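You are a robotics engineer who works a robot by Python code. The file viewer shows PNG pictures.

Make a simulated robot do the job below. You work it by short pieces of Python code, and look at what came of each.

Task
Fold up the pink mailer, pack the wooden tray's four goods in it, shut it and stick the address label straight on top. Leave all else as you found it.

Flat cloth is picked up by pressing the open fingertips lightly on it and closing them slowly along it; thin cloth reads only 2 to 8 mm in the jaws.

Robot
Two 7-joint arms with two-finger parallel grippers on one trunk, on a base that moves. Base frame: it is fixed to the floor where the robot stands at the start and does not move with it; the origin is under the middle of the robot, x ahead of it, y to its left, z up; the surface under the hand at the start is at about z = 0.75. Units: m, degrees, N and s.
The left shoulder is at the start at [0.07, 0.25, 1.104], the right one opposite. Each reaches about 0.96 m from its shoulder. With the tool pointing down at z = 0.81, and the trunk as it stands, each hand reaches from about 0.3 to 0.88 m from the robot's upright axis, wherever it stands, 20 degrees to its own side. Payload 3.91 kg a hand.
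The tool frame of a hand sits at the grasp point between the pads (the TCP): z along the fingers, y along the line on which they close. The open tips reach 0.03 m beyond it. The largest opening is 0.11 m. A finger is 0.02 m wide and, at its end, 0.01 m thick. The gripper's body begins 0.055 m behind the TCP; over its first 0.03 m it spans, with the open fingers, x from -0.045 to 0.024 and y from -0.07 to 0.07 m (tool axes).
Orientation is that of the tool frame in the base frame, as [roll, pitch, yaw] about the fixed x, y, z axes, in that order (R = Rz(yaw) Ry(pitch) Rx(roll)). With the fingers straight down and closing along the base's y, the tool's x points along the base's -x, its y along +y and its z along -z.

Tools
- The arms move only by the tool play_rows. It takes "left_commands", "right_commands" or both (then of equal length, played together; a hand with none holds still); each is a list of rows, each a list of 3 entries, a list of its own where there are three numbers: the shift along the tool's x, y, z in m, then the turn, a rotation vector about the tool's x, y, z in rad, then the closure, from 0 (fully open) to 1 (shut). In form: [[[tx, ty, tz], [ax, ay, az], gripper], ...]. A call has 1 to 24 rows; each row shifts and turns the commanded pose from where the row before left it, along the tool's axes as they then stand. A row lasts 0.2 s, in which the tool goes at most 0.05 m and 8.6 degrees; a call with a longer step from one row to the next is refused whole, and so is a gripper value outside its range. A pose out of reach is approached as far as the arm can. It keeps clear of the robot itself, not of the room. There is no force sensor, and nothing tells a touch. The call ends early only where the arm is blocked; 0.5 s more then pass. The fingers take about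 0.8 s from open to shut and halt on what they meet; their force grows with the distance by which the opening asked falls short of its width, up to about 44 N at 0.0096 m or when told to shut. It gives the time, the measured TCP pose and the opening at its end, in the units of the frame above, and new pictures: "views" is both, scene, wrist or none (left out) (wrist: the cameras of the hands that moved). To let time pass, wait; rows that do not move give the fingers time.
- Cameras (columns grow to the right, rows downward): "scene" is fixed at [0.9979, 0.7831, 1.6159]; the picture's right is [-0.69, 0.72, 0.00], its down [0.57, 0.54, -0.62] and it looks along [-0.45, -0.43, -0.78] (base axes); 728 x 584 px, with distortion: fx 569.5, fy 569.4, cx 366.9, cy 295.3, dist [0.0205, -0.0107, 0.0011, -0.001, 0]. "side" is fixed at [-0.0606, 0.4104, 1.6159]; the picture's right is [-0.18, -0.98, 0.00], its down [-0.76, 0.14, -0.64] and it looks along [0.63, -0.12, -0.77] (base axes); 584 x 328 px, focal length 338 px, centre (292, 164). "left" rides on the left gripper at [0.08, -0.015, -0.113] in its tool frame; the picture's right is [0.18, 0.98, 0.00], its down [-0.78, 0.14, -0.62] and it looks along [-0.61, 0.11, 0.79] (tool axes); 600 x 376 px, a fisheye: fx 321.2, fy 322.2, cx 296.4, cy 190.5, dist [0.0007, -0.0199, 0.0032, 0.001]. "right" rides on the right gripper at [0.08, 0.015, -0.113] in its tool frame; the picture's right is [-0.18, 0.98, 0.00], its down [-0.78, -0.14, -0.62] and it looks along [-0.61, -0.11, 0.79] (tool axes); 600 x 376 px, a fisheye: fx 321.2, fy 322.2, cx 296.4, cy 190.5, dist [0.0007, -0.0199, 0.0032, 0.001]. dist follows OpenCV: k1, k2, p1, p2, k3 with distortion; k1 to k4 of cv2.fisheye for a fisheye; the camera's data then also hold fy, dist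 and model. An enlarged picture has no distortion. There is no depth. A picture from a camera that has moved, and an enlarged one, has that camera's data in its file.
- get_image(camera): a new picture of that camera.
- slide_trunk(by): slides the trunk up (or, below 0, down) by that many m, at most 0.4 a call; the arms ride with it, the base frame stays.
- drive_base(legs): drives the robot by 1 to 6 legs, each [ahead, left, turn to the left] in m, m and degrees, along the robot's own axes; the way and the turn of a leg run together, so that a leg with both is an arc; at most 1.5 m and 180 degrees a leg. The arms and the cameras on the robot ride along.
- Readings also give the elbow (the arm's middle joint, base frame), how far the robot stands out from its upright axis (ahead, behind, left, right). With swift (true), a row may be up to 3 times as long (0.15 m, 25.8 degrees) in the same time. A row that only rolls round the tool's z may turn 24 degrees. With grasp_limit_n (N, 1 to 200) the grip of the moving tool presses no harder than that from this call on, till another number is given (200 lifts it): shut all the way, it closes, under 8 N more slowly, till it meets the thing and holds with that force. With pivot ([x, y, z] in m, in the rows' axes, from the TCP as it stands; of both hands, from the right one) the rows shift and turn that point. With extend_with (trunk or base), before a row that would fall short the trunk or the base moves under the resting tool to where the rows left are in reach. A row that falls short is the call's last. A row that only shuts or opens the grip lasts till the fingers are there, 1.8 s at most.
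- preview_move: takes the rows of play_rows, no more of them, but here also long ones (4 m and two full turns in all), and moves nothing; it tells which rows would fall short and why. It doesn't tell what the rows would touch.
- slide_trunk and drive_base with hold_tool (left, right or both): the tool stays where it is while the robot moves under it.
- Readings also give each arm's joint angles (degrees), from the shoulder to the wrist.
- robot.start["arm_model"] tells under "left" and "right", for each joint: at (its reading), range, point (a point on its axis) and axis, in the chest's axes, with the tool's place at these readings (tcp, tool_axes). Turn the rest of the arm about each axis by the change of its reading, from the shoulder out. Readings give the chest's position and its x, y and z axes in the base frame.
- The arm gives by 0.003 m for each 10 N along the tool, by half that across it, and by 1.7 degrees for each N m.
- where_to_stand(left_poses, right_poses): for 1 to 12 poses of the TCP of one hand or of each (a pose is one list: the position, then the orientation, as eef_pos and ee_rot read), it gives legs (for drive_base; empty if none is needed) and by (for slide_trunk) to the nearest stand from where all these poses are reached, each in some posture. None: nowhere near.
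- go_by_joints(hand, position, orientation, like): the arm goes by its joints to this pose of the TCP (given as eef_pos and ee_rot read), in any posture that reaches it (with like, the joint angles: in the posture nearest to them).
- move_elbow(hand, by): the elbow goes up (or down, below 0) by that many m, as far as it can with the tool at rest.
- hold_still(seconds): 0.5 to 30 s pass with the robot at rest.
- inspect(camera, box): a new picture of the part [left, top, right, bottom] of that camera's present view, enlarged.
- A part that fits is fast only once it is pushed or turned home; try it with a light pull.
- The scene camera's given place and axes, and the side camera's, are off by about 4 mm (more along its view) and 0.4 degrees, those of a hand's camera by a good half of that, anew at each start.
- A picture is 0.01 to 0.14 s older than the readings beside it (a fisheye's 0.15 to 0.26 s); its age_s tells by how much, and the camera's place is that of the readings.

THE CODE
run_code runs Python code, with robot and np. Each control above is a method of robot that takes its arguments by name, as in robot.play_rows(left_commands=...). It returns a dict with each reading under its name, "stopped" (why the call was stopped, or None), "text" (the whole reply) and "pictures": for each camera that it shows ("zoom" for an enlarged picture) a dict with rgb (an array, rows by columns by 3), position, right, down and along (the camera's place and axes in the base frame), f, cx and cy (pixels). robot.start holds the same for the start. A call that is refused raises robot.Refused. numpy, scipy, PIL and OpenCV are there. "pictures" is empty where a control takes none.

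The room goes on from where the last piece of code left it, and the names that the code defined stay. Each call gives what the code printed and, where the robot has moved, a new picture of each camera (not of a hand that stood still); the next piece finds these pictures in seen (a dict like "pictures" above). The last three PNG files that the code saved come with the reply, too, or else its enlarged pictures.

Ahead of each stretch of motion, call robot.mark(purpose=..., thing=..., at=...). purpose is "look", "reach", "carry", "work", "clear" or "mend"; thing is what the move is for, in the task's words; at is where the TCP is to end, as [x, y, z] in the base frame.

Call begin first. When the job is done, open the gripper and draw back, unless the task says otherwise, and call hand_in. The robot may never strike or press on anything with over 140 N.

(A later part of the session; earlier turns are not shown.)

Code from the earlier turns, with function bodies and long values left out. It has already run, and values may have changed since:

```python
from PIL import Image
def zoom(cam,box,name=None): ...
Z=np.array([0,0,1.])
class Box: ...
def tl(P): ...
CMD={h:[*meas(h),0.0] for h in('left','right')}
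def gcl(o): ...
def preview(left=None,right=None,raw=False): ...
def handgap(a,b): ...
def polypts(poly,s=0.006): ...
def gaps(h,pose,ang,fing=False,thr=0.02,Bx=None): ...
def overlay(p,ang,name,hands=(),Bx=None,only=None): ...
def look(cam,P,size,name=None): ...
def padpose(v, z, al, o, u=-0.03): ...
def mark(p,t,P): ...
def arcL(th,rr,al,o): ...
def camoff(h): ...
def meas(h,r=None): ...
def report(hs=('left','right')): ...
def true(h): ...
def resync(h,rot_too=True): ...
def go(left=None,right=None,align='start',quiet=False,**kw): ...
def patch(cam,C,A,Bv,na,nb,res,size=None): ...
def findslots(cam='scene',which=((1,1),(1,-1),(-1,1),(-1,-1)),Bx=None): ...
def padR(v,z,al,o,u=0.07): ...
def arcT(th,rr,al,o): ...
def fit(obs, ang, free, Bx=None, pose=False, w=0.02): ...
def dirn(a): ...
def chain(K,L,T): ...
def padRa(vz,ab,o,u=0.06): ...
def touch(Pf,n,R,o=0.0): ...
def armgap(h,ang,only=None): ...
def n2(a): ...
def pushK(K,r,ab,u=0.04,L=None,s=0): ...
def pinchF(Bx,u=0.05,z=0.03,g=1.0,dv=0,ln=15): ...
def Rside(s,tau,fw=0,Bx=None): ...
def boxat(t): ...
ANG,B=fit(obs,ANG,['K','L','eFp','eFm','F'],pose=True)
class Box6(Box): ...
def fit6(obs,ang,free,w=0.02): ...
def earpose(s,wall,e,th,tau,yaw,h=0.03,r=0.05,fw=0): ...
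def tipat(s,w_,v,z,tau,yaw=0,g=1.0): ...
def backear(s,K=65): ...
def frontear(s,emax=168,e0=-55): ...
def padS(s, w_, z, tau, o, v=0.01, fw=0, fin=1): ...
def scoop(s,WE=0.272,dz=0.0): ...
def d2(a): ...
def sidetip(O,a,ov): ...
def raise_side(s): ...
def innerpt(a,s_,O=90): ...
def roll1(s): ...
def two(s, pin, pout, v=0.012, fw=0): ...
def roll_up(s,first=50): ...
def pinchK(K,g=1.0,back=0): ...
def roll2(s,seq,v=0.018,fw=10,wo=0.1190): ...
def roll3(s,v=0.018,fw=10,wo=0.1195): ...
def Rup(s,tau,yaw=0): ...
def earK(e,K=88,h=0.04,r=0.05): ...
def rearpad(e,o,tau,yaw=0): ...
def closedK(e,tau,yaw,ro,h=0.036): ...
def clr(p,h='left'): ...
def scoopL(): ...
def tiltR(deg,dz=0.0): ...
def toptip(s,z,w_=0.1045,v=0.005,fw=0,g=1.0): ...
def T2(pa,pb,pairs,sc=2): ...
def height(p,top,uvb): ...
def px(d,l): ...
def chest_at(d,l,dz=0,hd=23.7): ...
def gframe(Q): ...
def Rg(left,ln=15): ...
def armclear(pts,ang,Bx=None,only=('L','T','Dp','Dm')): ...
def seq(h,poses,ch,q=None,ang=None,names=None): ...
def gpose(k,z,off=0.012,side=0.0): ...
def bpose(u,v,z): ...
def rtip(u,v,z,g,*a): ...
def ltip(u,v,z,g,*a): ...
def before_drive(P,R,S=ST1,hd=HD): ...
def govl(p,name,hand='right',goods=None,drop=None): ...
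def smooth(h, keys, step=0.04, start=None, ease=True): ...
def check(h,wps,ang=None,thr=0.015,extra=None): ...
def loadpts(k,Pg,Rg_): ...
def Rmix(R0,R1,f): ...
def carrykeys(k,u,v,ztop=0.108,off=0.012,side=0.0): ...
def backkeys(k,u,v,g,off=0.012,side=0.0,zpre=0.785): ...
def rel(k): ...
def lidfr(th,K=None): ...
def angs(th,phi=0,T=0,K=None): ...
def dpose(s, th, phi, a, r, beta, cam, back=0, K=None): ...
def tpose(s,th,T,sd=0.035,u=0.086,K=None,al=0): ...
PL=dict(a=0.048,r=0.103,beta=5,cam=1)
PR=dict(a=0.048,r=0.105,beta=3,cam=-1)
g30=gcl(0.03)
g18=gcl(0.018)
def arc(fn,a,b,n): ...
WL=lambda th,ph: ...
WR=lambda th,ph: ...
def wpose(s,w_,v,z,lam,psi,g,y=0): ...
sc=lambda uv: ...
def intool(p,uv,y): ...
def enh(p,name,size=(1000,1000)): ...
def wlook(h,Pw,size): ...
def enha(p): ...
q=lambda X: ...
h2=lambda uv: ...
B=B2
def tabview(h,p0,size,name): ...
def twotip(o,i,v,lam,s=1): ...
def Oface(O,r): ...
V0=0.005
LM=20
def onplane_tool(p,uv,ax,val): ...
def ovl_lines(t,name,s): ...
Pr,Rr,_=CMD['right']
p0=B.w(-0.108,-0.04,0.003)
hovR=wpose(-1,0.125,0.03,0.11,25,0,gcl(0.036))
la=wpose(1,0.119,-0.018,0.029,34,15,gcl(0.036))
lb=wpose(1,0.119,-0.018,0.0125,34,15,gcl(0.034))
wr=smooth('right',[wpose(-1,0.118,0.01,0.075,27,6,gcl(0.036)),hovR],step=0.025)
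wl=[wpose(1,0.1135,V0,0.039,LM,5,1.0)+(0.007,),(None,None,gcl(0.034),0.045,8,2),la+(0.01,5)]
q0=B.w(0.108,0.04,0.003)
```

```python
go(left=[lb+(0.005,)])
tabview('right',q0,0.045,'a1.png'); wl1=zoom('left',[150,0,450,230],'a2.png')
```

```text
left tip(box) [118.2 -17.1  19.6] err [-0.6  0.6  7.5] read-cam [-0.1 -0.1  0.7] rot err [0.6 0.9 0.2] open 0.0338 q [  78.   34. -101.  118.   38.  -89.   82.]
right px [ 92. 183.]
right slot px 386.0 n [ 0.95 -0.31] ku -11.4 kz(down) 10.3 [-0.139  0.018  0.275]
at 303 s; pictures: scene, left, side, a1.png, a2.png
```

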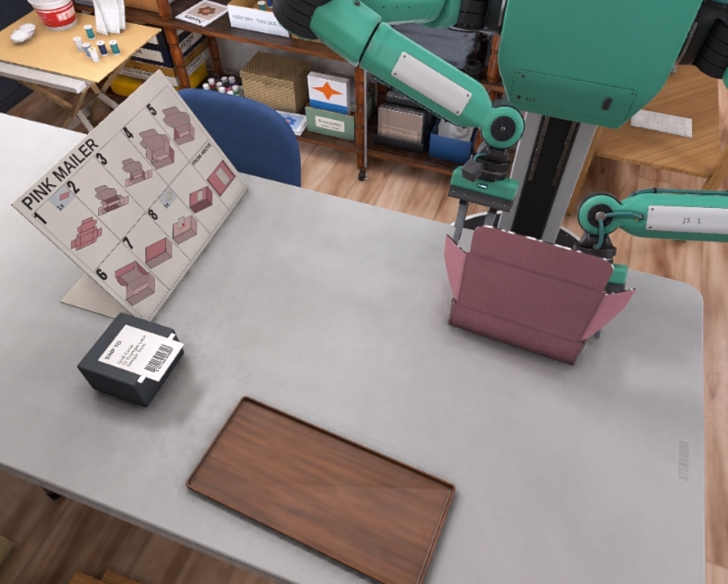

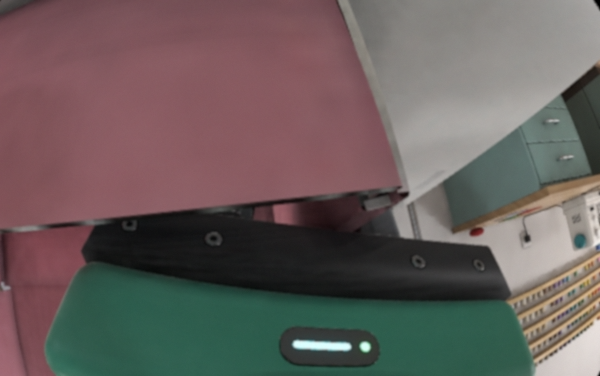

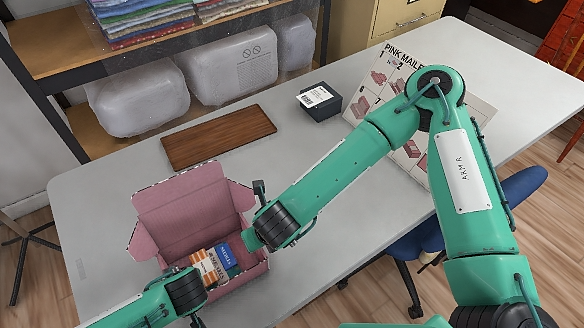

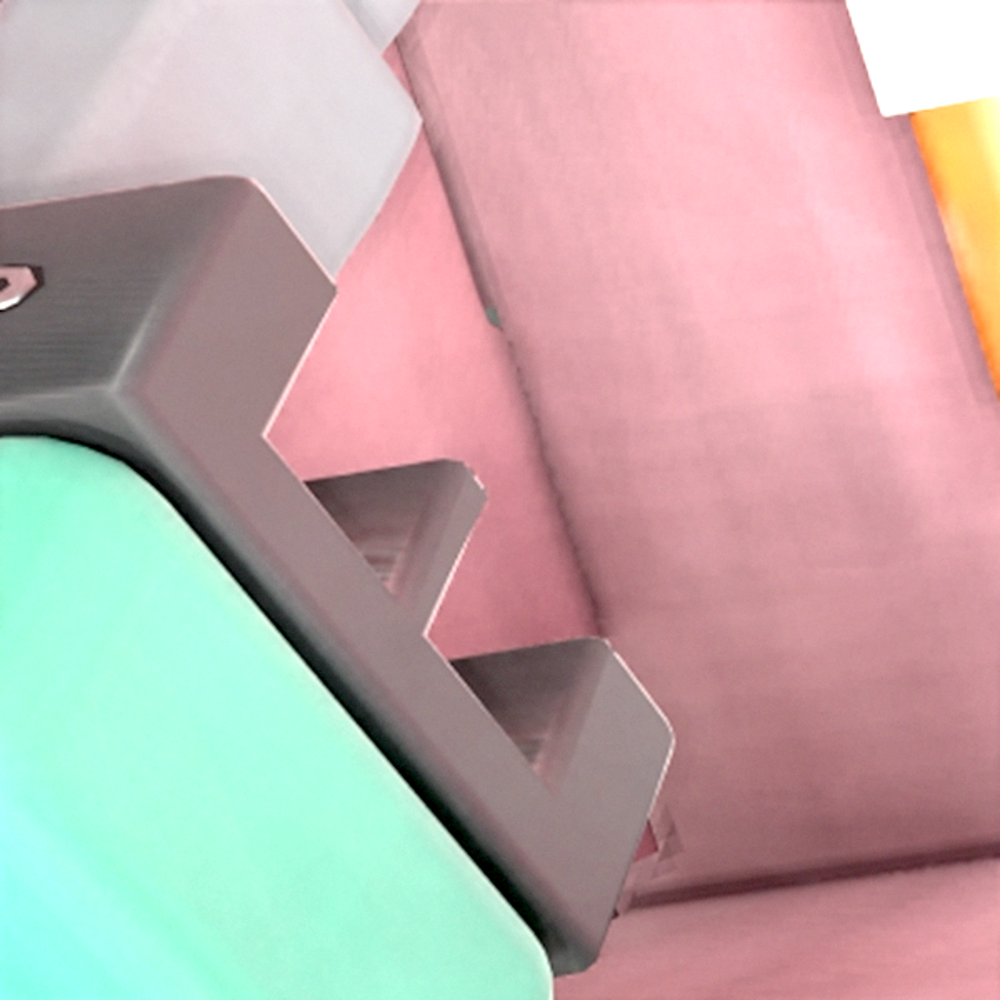

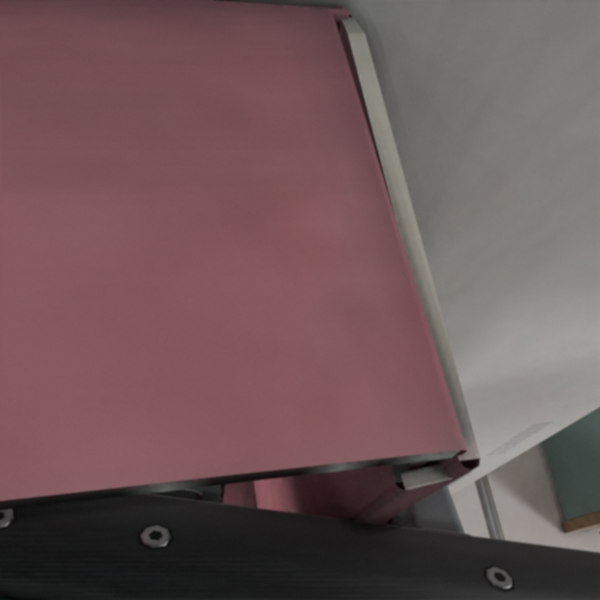

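```python
go(left=[wpose(1,0.119,-0.018,0.010,34,15,gcl(0.030))+(0.005,),(None,None,1.0)],grasp_limit_n=8)
tabview('right',q0,0.045,'a1.png'); tabview('right',B.w(0.108,-0.045,0.003),0.045,'a2.png'); wl1=zoom('left',[340,150,440,230],'a3.png')
```

```text
left tip(box) [117.5 -16.   18.6] err [-1.2  1.5  9. ] read-cam [-0.1 -0.9  0.4] rot err [ 0.7  1.1 -0.3] open 0.0241 q [  78.   34. -101.  117.   38.  -89.   82.]
right px [ 92. 184.]
right slot px 386.0 n [ 0.95 -0.31] ku -11.4 kz(down) 10.3 [-0.14   0.018  0.275]
right px [ 77. 107.]
right slot px 439.0 n [ 0.95 -0.31] ku -12.1 kz(down) 11.0 [-0.14   0.018  0.275]
at 304 s; pictures: scene, left, side, a1.png, a2.png, a3.png
```

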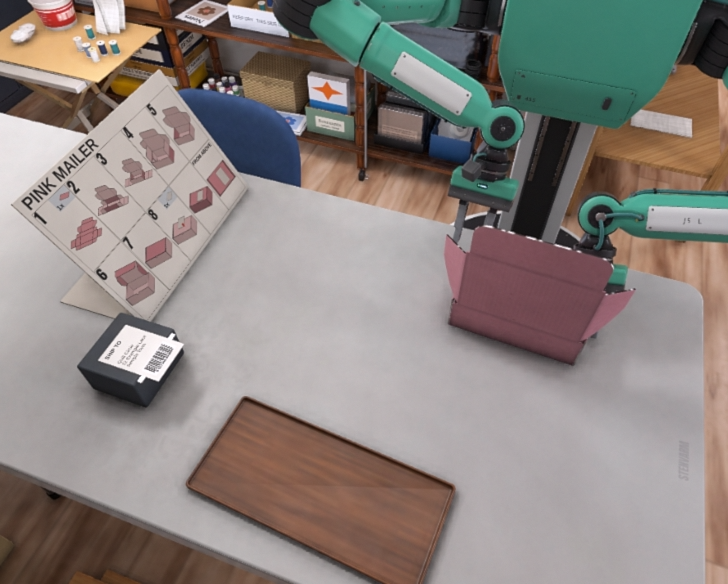

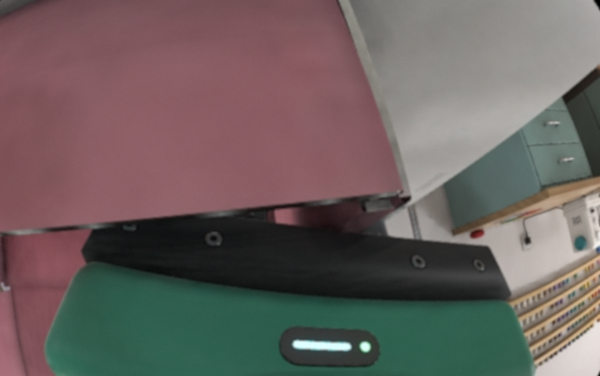

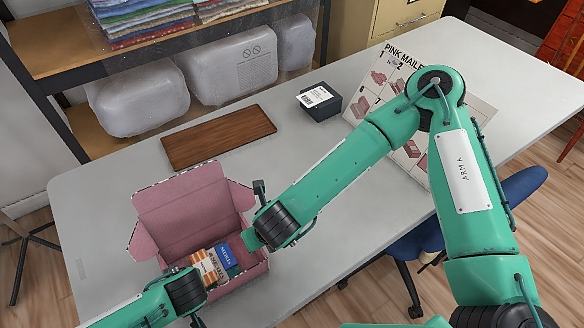

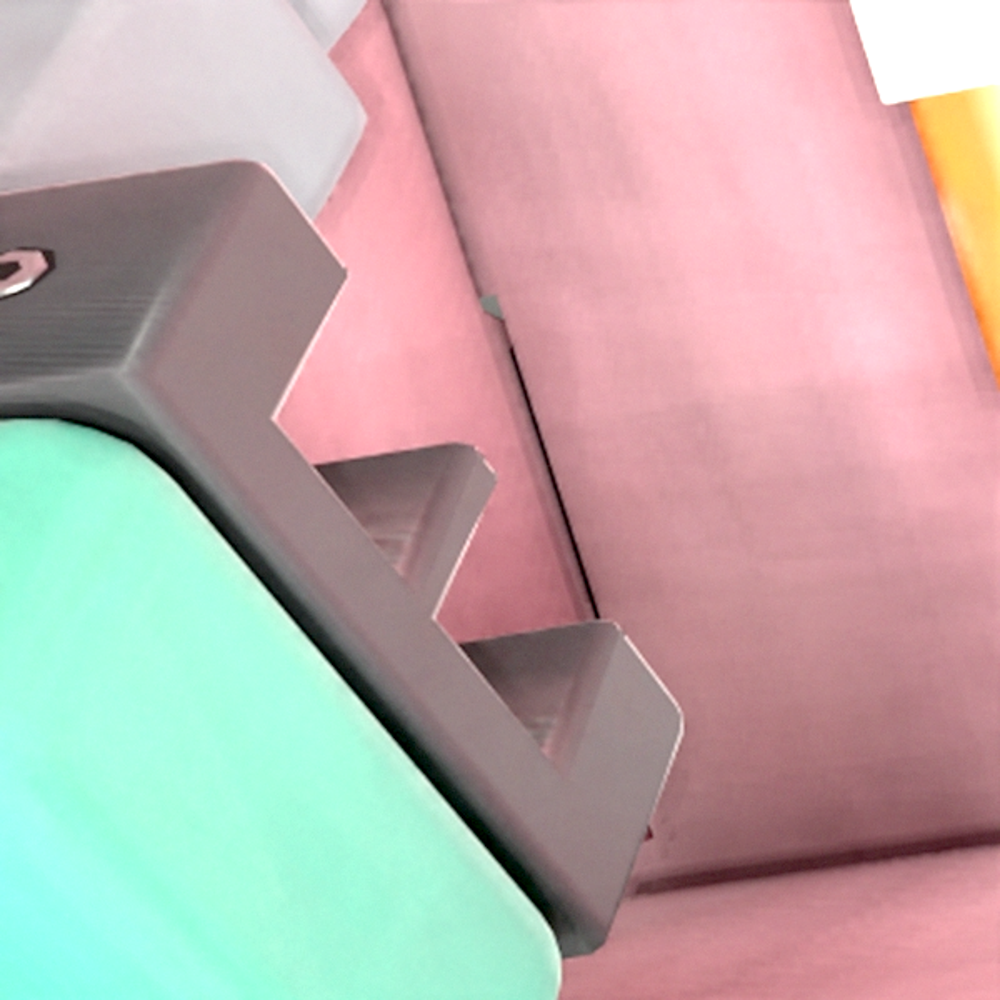

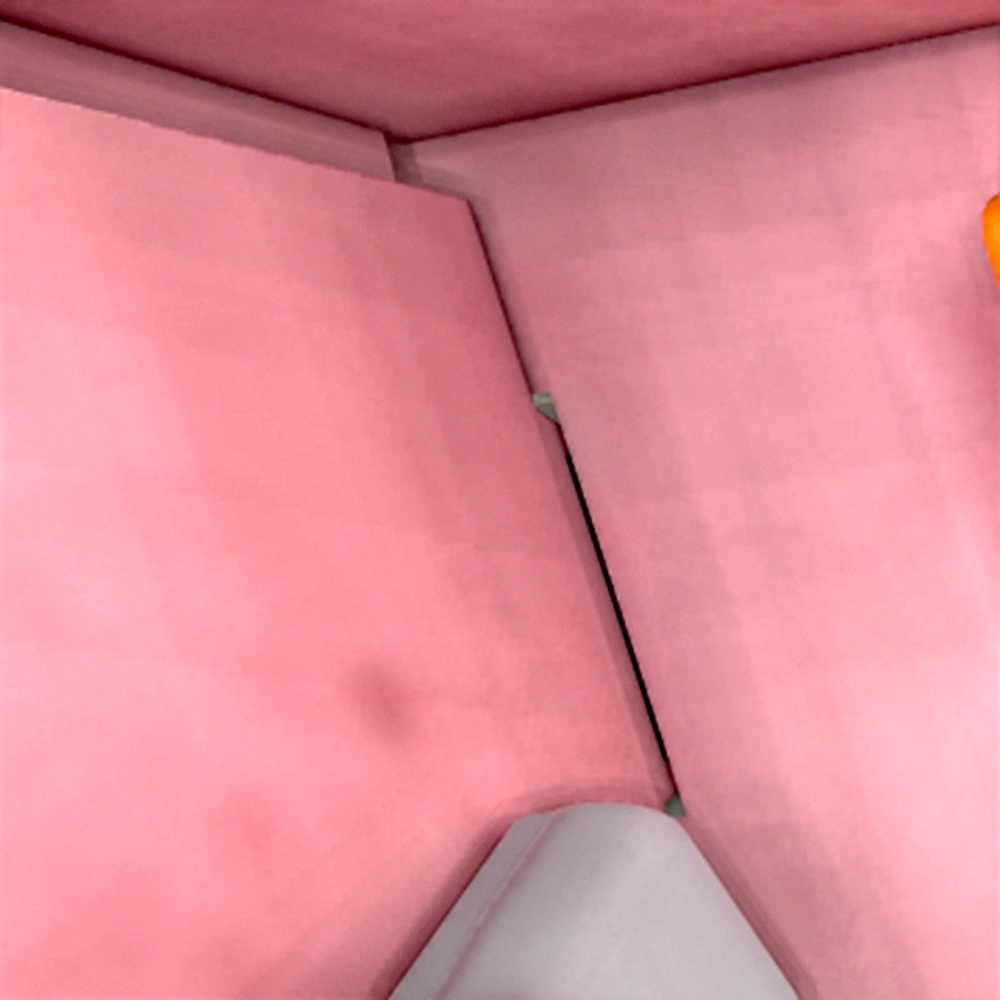

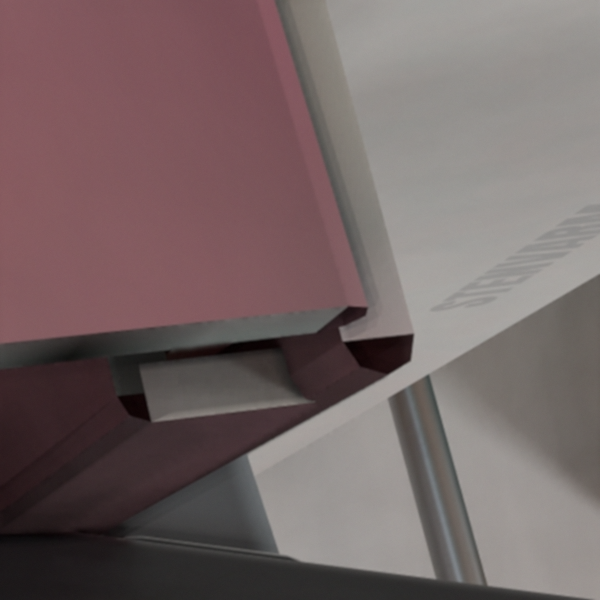

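```python
hovL=wpose(1,0.13,0.025,0.11,22,0,gcl(0.034))
mark('clear','left side wall',hovL[0])
go(left=[(None,None,gcl(0.036))],grasp_limit_n=30,quiet=True)
wl=[wpose(1,0.119,-0.018,0.027,34,15,gcl(0.036))+(0.009,)]
wl+=smooth('left',[wpose(1,0.115,0.005,0.07,28,7,gcl(0.036)),hovL],step=0.025,start=wl[0][:3]); check('left',wl[1:],thr=0.012)
go(left=wl)
tabview('right',q0,0.045,'a1.png'); tabview('right',B.w(0.108,-0.045,0.003),0.045,'a2.png'); c3=look('scene',B.w(0.0,-0.06,0.14),0.34,'a3.png')
```

```text
left gaps {'Op': 9, 'Ip': 10}
left tip(box) [129.4  26.3 110.9] err [-0.5  1.5  0.9] read-cam [-0.9  0.9 -0.4] rot err [ 0.1 -0.3  0.1] open 0.034 q [ 84.  45. -88. 126.  63. -86.  79.]
right px [ 89. 184.]
right slot px 390.0 n [ 0.95 -0.32] ku -11.5 kz(down) 10.5 [-0.14   0.018  0.273]
right px [ 75. 107.]
right slot px 444.0 n [ 0.95 -0.32] ku -12.3 kz(down) 11.2 [-0.14   0.018  0.273]
at 306 s; pictures: scene, left, side, a1.png, a2.png, a3.png
```

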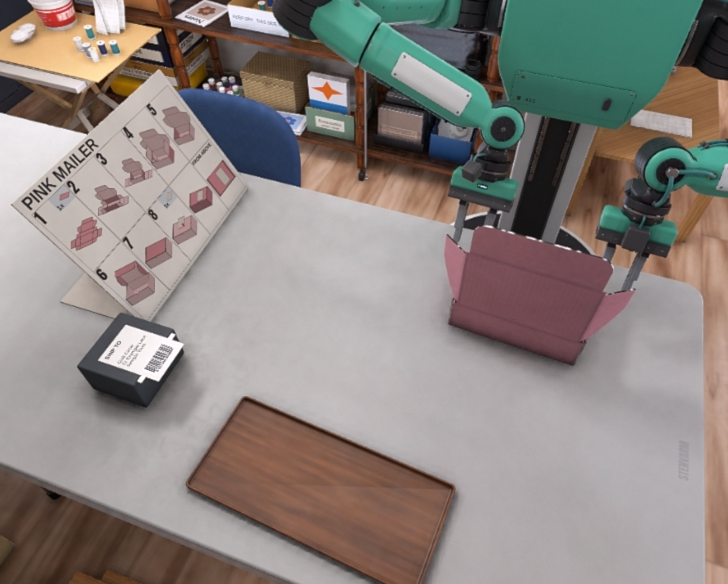

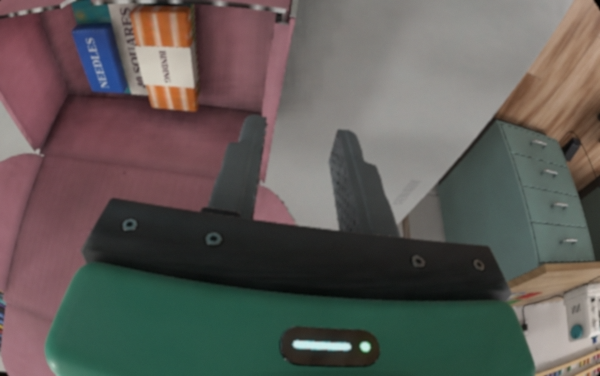

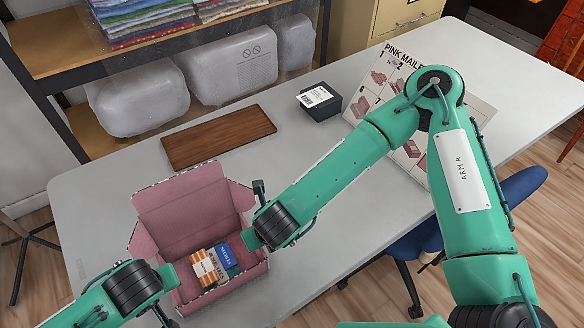

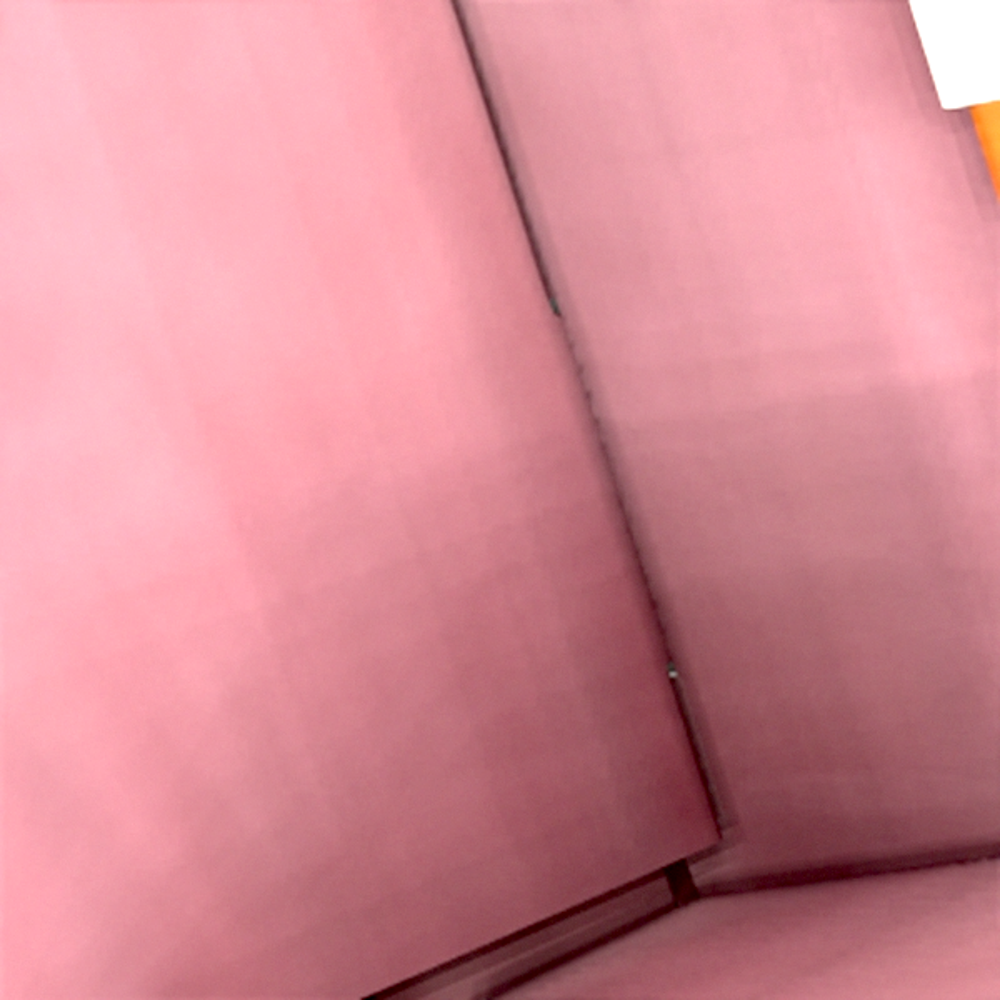

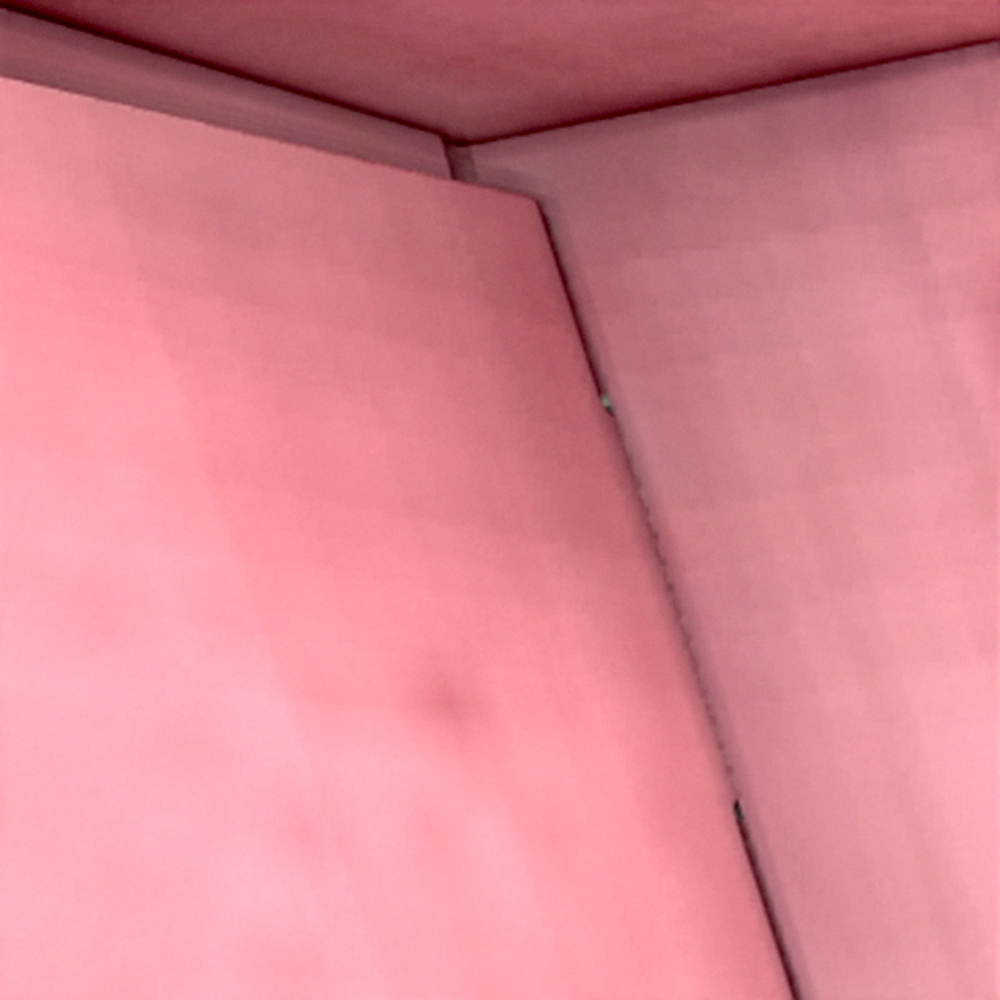

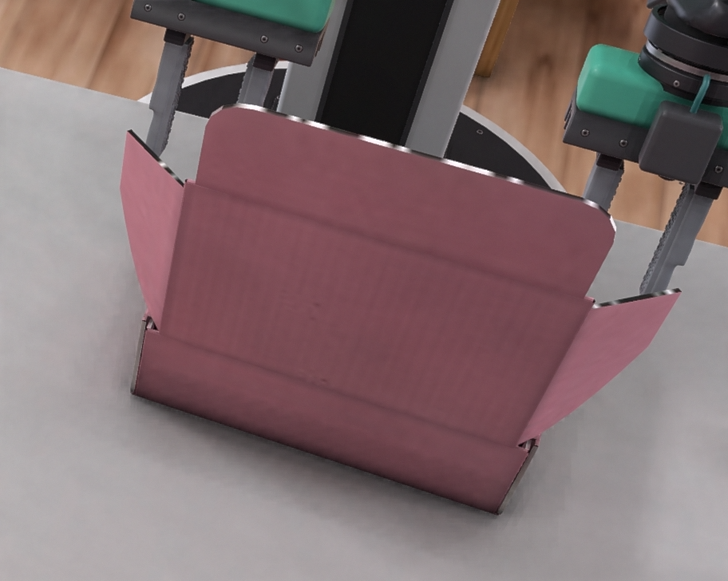

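```python
r1=look('side',B.w(0,-0.04,0.12),0.38); Image.fromarray(r1['rgb']).resize((1168,656),Image.BICUBIC).save('a1.png')
obs=[(c3,'K',0,(138,394)),(c3,'K',1,(495,513)),(c3,'K',3,(147,329)),(c3,'K',2,(528,451)),(c3,'L',3,(187,181)),(c3,'L',2,(592,300)),(c3,'Dm',5,(129,131)),(c3,'Dp',5,(680,290)),(c3,'T',(4,5),(400,148))]
A2,B2=fit(obs,ANG,['K','L','T','Dm','Dp'],pose=True,w=0.05)
overlay(r1,A2,'a1.png',Bx=B2,only=('F','K','L','T','Dp','Dm')); Image.open('a1.png').resize((1168,656),Image.BICUBIC).save('a1.png')
overlay(c3,A2,'a2.png',Bx=B2,only=('K','L','T','Dp','Dm'))
wl1=zoom('left',[0,0,460,330]); overlay(wl1,A2,'a3.png',Bx=B2,only=('F','K','L','Dp','Dm'))
```

```text
{'K': np.float64(84.2), 'L': np.float64(1.2), 'T': np.float64(0.7), 'Dm': np.float64(46.3), 'Dp': np.float64(46.8)} pose [-0.5286 -1.6873 -0.1364] rms px 0.6
at 306 s; pictures: a1.png, a2.png, a3.png
```

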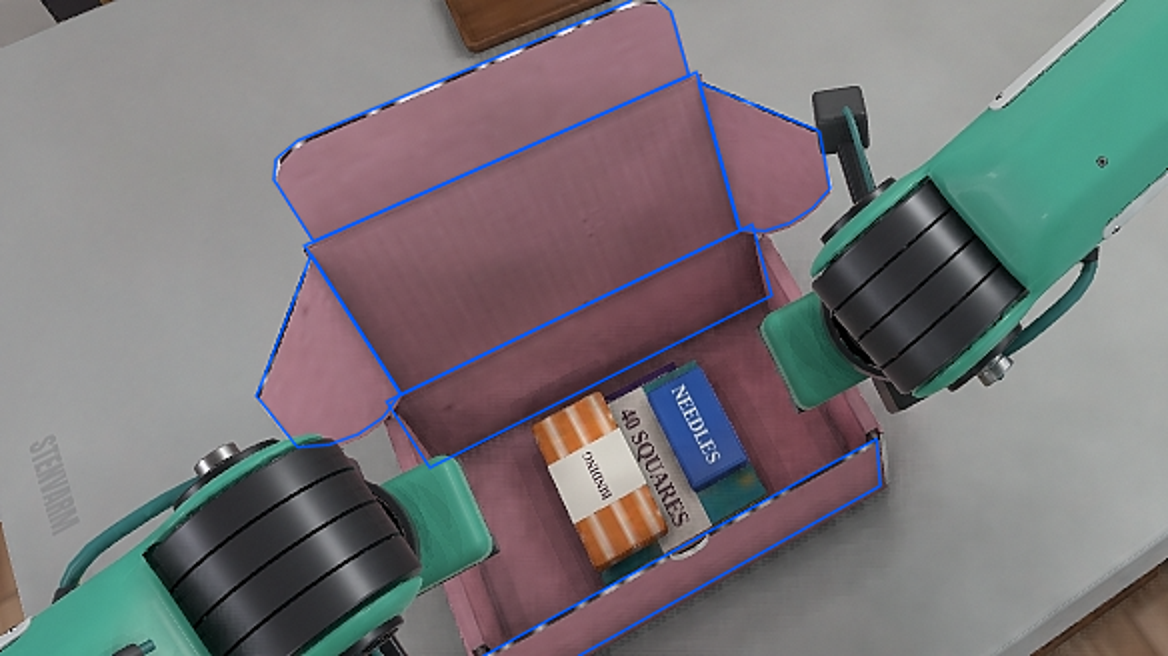

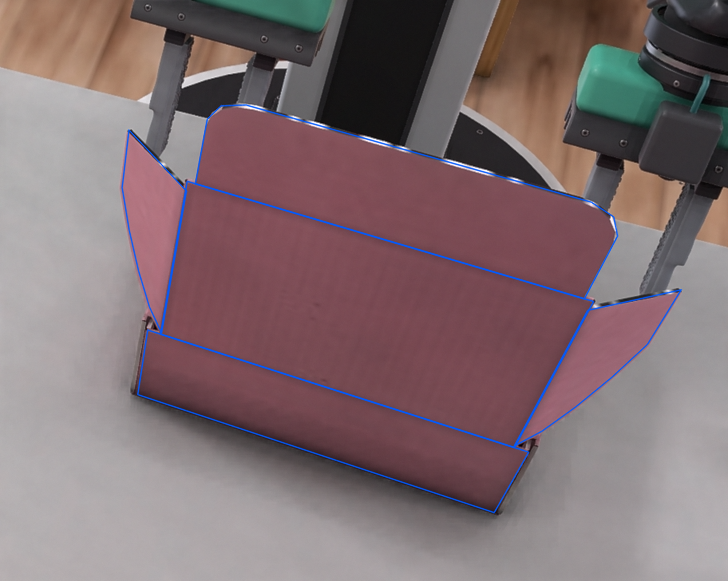

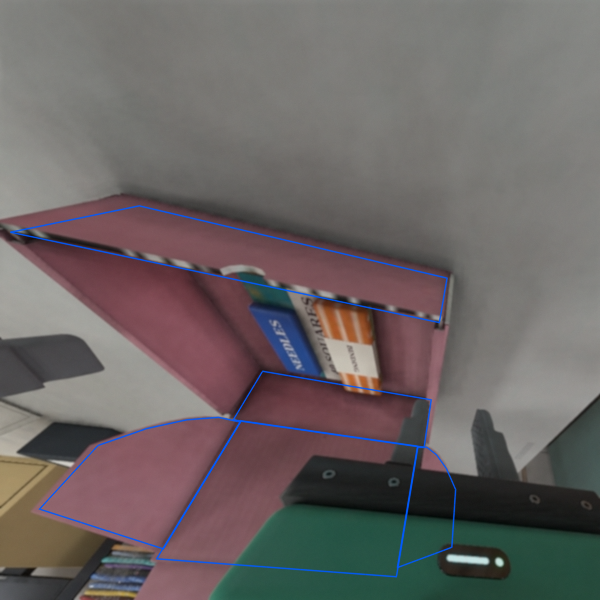

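```python
B=Box(B2.w(0,0.001),B2.ang,0.749); ANG.update({k:float(v) for k,v in A2.items()})
TH0=180-ANG['K']-ANG['L']; PH0=46.5; print(TH0)
Pl,Rl=dpose(1,TH0,PH0,back=0.035,**PL); Pr,Rr=dpose(-1,TH0,PH0,back=0.035,**PR)
wl=smooth('left',[(Pl+0.045*B.V+0.004*Z,Rmix(CMD['left'][1],Rl,0.75),g30),(Pl,Rl,g30)],step=0.035)
wr=smooth('right',[(Pr+0.05*B.V+0.004*Z,Rmix(CMD['right'][1],Rr,0.75),g30),(Pr,Rr,g30)],step=0.035)
wl+=[dpose(1,TH0,PH0,**PL)+(g18,0.018)]; wr+=[dpose(-1,TH0,PH0,**PR)+(g18,0.018)]
check('left',wl,thr=0.02); check('right',wr,thr=0.02)
mark('reach',"mailer lid's side flaps",wr[-1][0])
go(left=wl,right=wr,align='end')
wl1=zoom('left',[170,30,430,230],'a1.png'); wr1=zoom('right',[170,30,430,230],'a2.png')
```

```text
94.56727544838826
left gaps {'T': 12, 'Dp': 9}
right gaps {'Dm': 9}
left tip(box) [137.5 -56.3 184.4] err [ 0.  -0.9  2.1] read-cam [-0.9  0.1 -0.3] rot err [-0.  -0.1  0.1] open 0.018 q [ 90.  36. -82.  95.  93. -95.  13.]
right tip(box) [-138.5  -55.8  183.3] err [-1.  -0.3 -1.1] read-cam [0.  0.4 0. ] rot err [ 0.2  0.1 -0.2] open 0.0179 q [ 108.   31. -107.   95.  -72.   80.   20.]
at 309 s; pictures: scene, right, left, side, a1.png, a2.png
```

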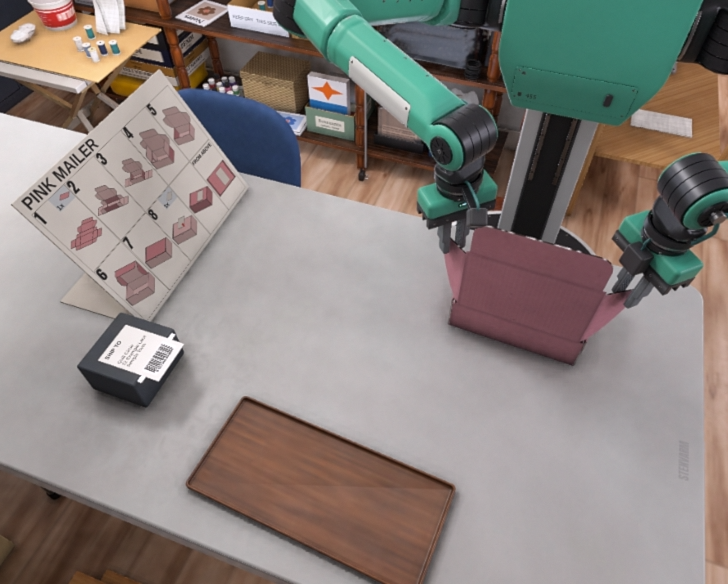

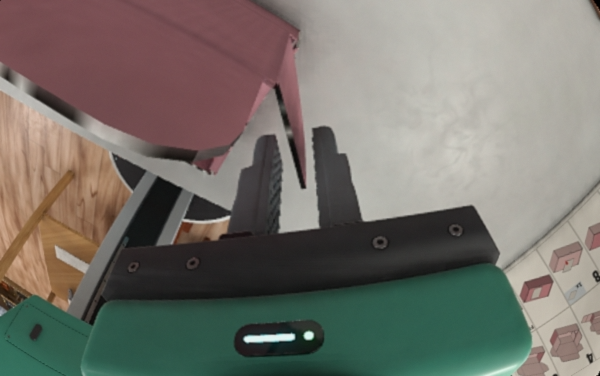

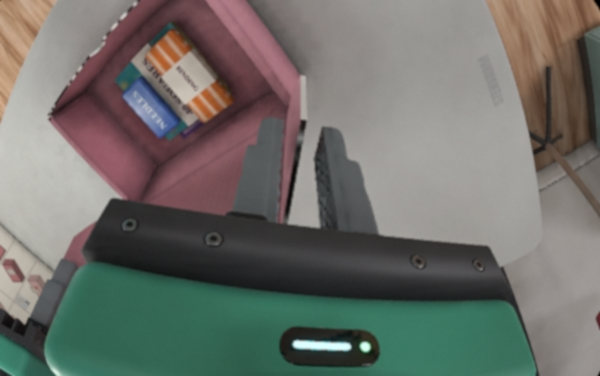

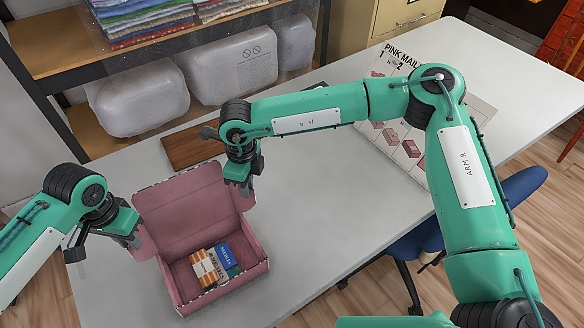

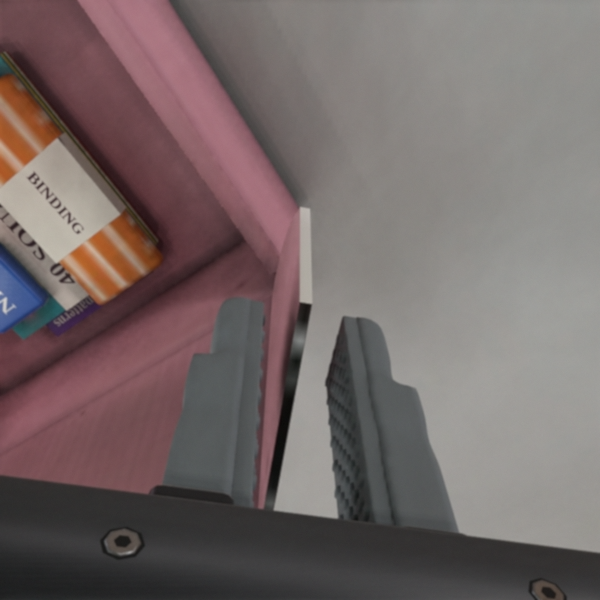

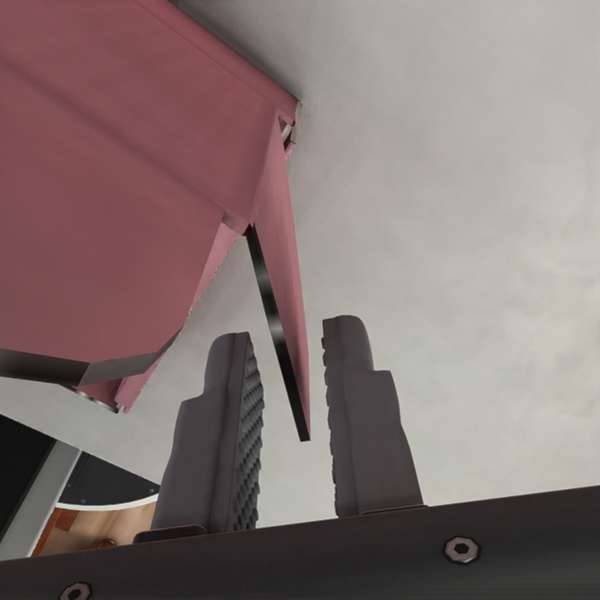

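```python
go(left=[(None,None,1.0)],right=[(None,None,1.0)],grasp_limit_n=10,quiet=True)
WL=lambda th,ph,K: dpose(1,th,ph,K=K,**PL)+(1.0,0.045,12)
WR=lambda th,ph,K: dpose(-1,th,ph,K=K,**PR)+(1.0,0.045,12)
K0=ANG['K']
l1=arc(WL,(TH0,PH0,K0),(TH0,97,K0),7); r1_=arc(WR,(TH0,PH0,K0),(TH0,97,K0),7)
mark('work',"fold the lid's side flaps in",r1_[-1][0])
go(left=l1,right=r1_)
A=angs(TH0,97)
r1=look('side',B.w(0,-0.03,0.10),0.30); overlay(r1,A,'a1.png',only=('F','K','L','Dp','Dm')); Image.open('a1.png').resize((1168,656),Image.BICUBIC).save('a1.png')
wl1=zoom('left',[220,10,400,170],'a2.png'); wr1=zoom('right',[220,0,380,160],'a3.png')
```

```text
left tip(box) [ 98.4 -41.4 184.4] err [-0.4  1.2  1. ] read-cam [-0.3  0.1 -0.1] rot err [-0.3 -0.1  0. ] open 0.0025 q [ 92.  31. -86.  97.  92. -96.  70.]
right tip(box) [-100.6  -44.3  184.6] err [-1.8 -1.7 -0.8] read-cam [0.4 0.1 0.1] rot err [-0.3 -0.2  0. ] open 0.0025 q [ 113.   24. -113.   95.  -69.   77.   74.]
at 312 s; pictures: scene, right, left, side, a1.png, a2.png, a3.png
```

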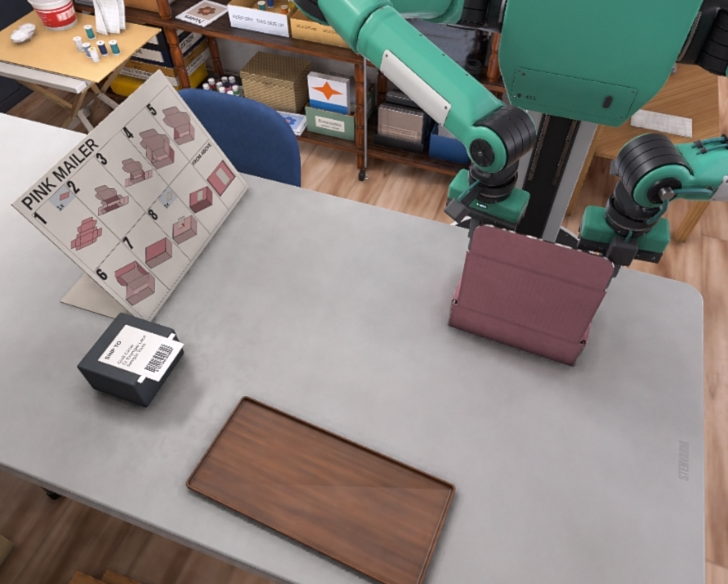

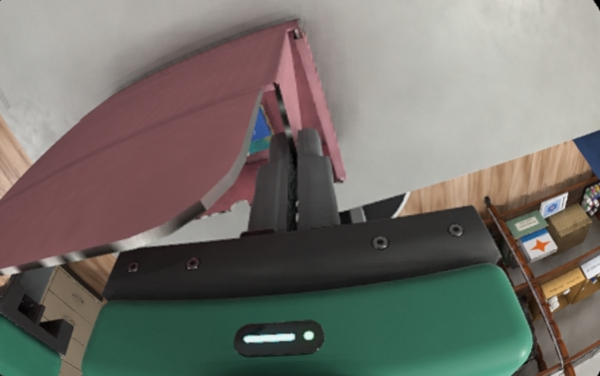

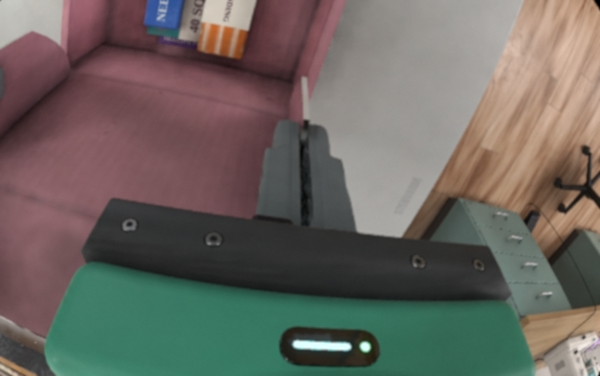

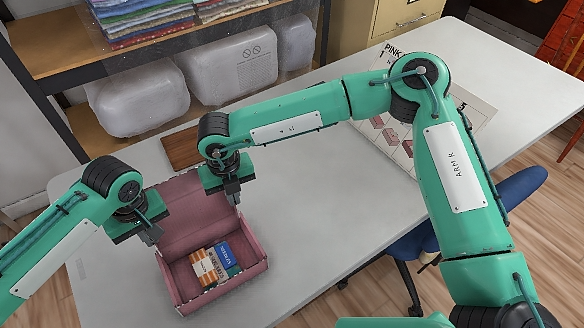

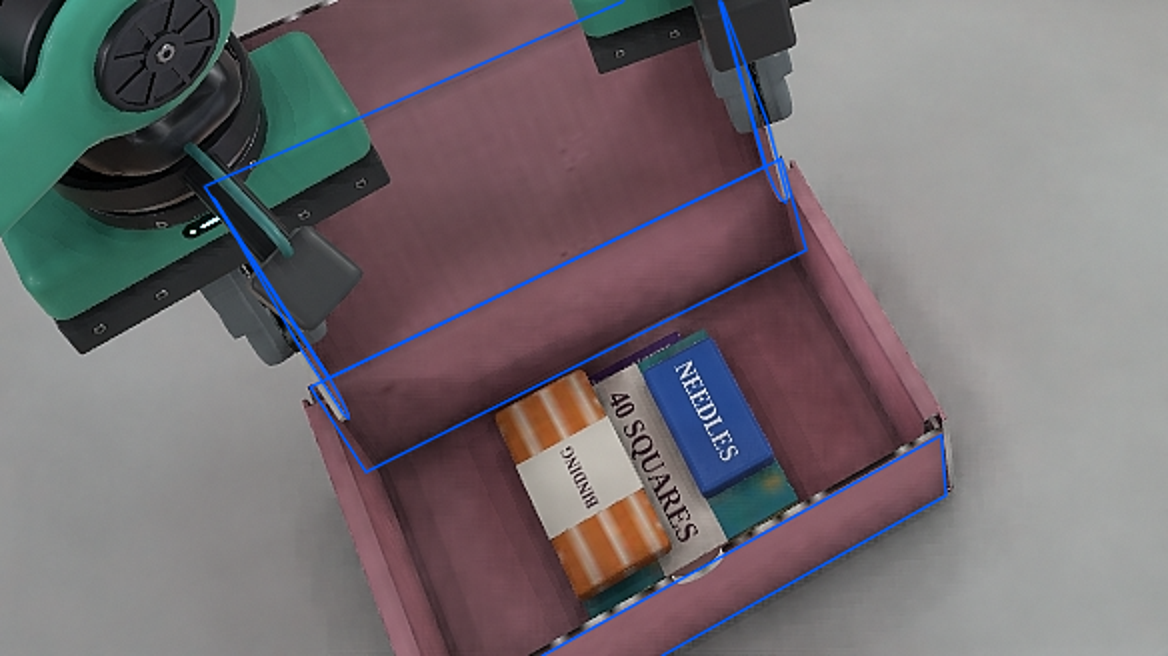

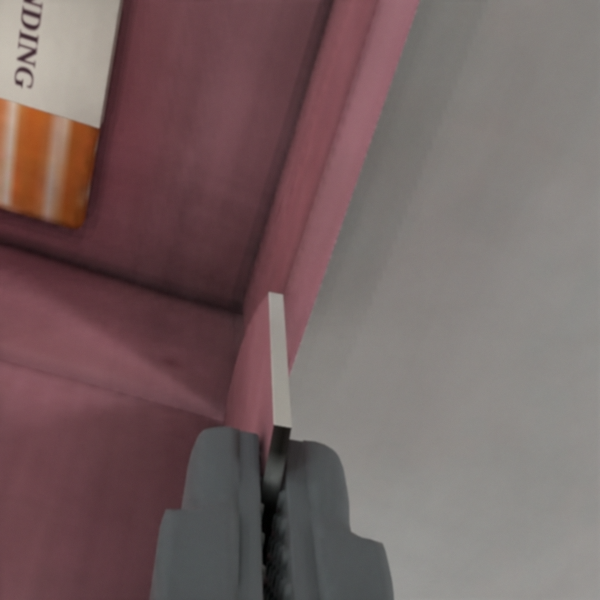

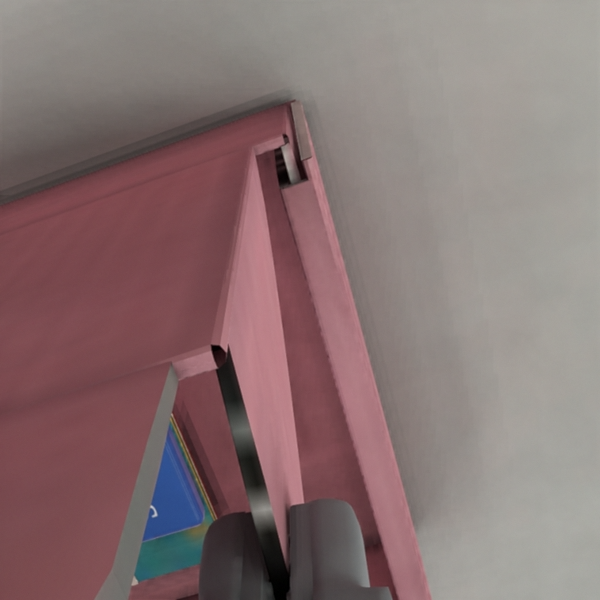

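```python
l2=arc(WL,(TH0,97,K0),(66,96,88),4)+arc(WL,(66,96,88),(37,94,88),5); r2_=arc(WR,(TH0,97,K0),(66,96,88),4)+arc(WR,(66,96,88),(37,94,88),5)
preview(left=l2,right=r2_); A=angs(37,94,K=88); print(gaps('left',l2[-1],A,fing=True,thr=0.02),gaps('right',r2_[-1],A,fing=True,thr=0.02))
mark('work',"lower the mailer's lid",r2_[-1][0])
go(left=l2,right=r2_)
c3=look('scene',B.w(0.0,0.0,0.10),0.34); overlay(c3,A,'a1.png',only=('K','L','T'))
wl1=zoom('left',[0,0,460,260],'a2.png'); wr1=zoom('right',[150,0,420,230],'a3.png')
```

```text
left 9 rows: every row is in reach
right 9 rows: every row is in reach
{'T': 8, 'eFp': 18, 'Op': 15, 'Ip': 13, 'Dp': 0} {'T': 19, 'eFm': 19, 'Om': 15, 'Im': 15, 'Dm': 0}
left tip(box) [100.3  34.7 103.5] err [-0.8  0.5  2.5] read-cam [-0.1  0.5  0.4] rot err [ 0.1 -0.2 -0.4] open 0.0025 q [  80.   39. -107.  138.    9.  -92.  107.]
right tip(box) [-101.5   34.4  103.6] err [-0.4 -1.4  1.5] read-cam [-0.2  0.6  0.3] rot err [ 0.2 -0.1  0.4] open 0.0025 q [ 107.   15. -131.  134. -150.   90.  142.]
at 314 s; pictures: scene, right, left, side, a1.png, a2.png, a3.png
```

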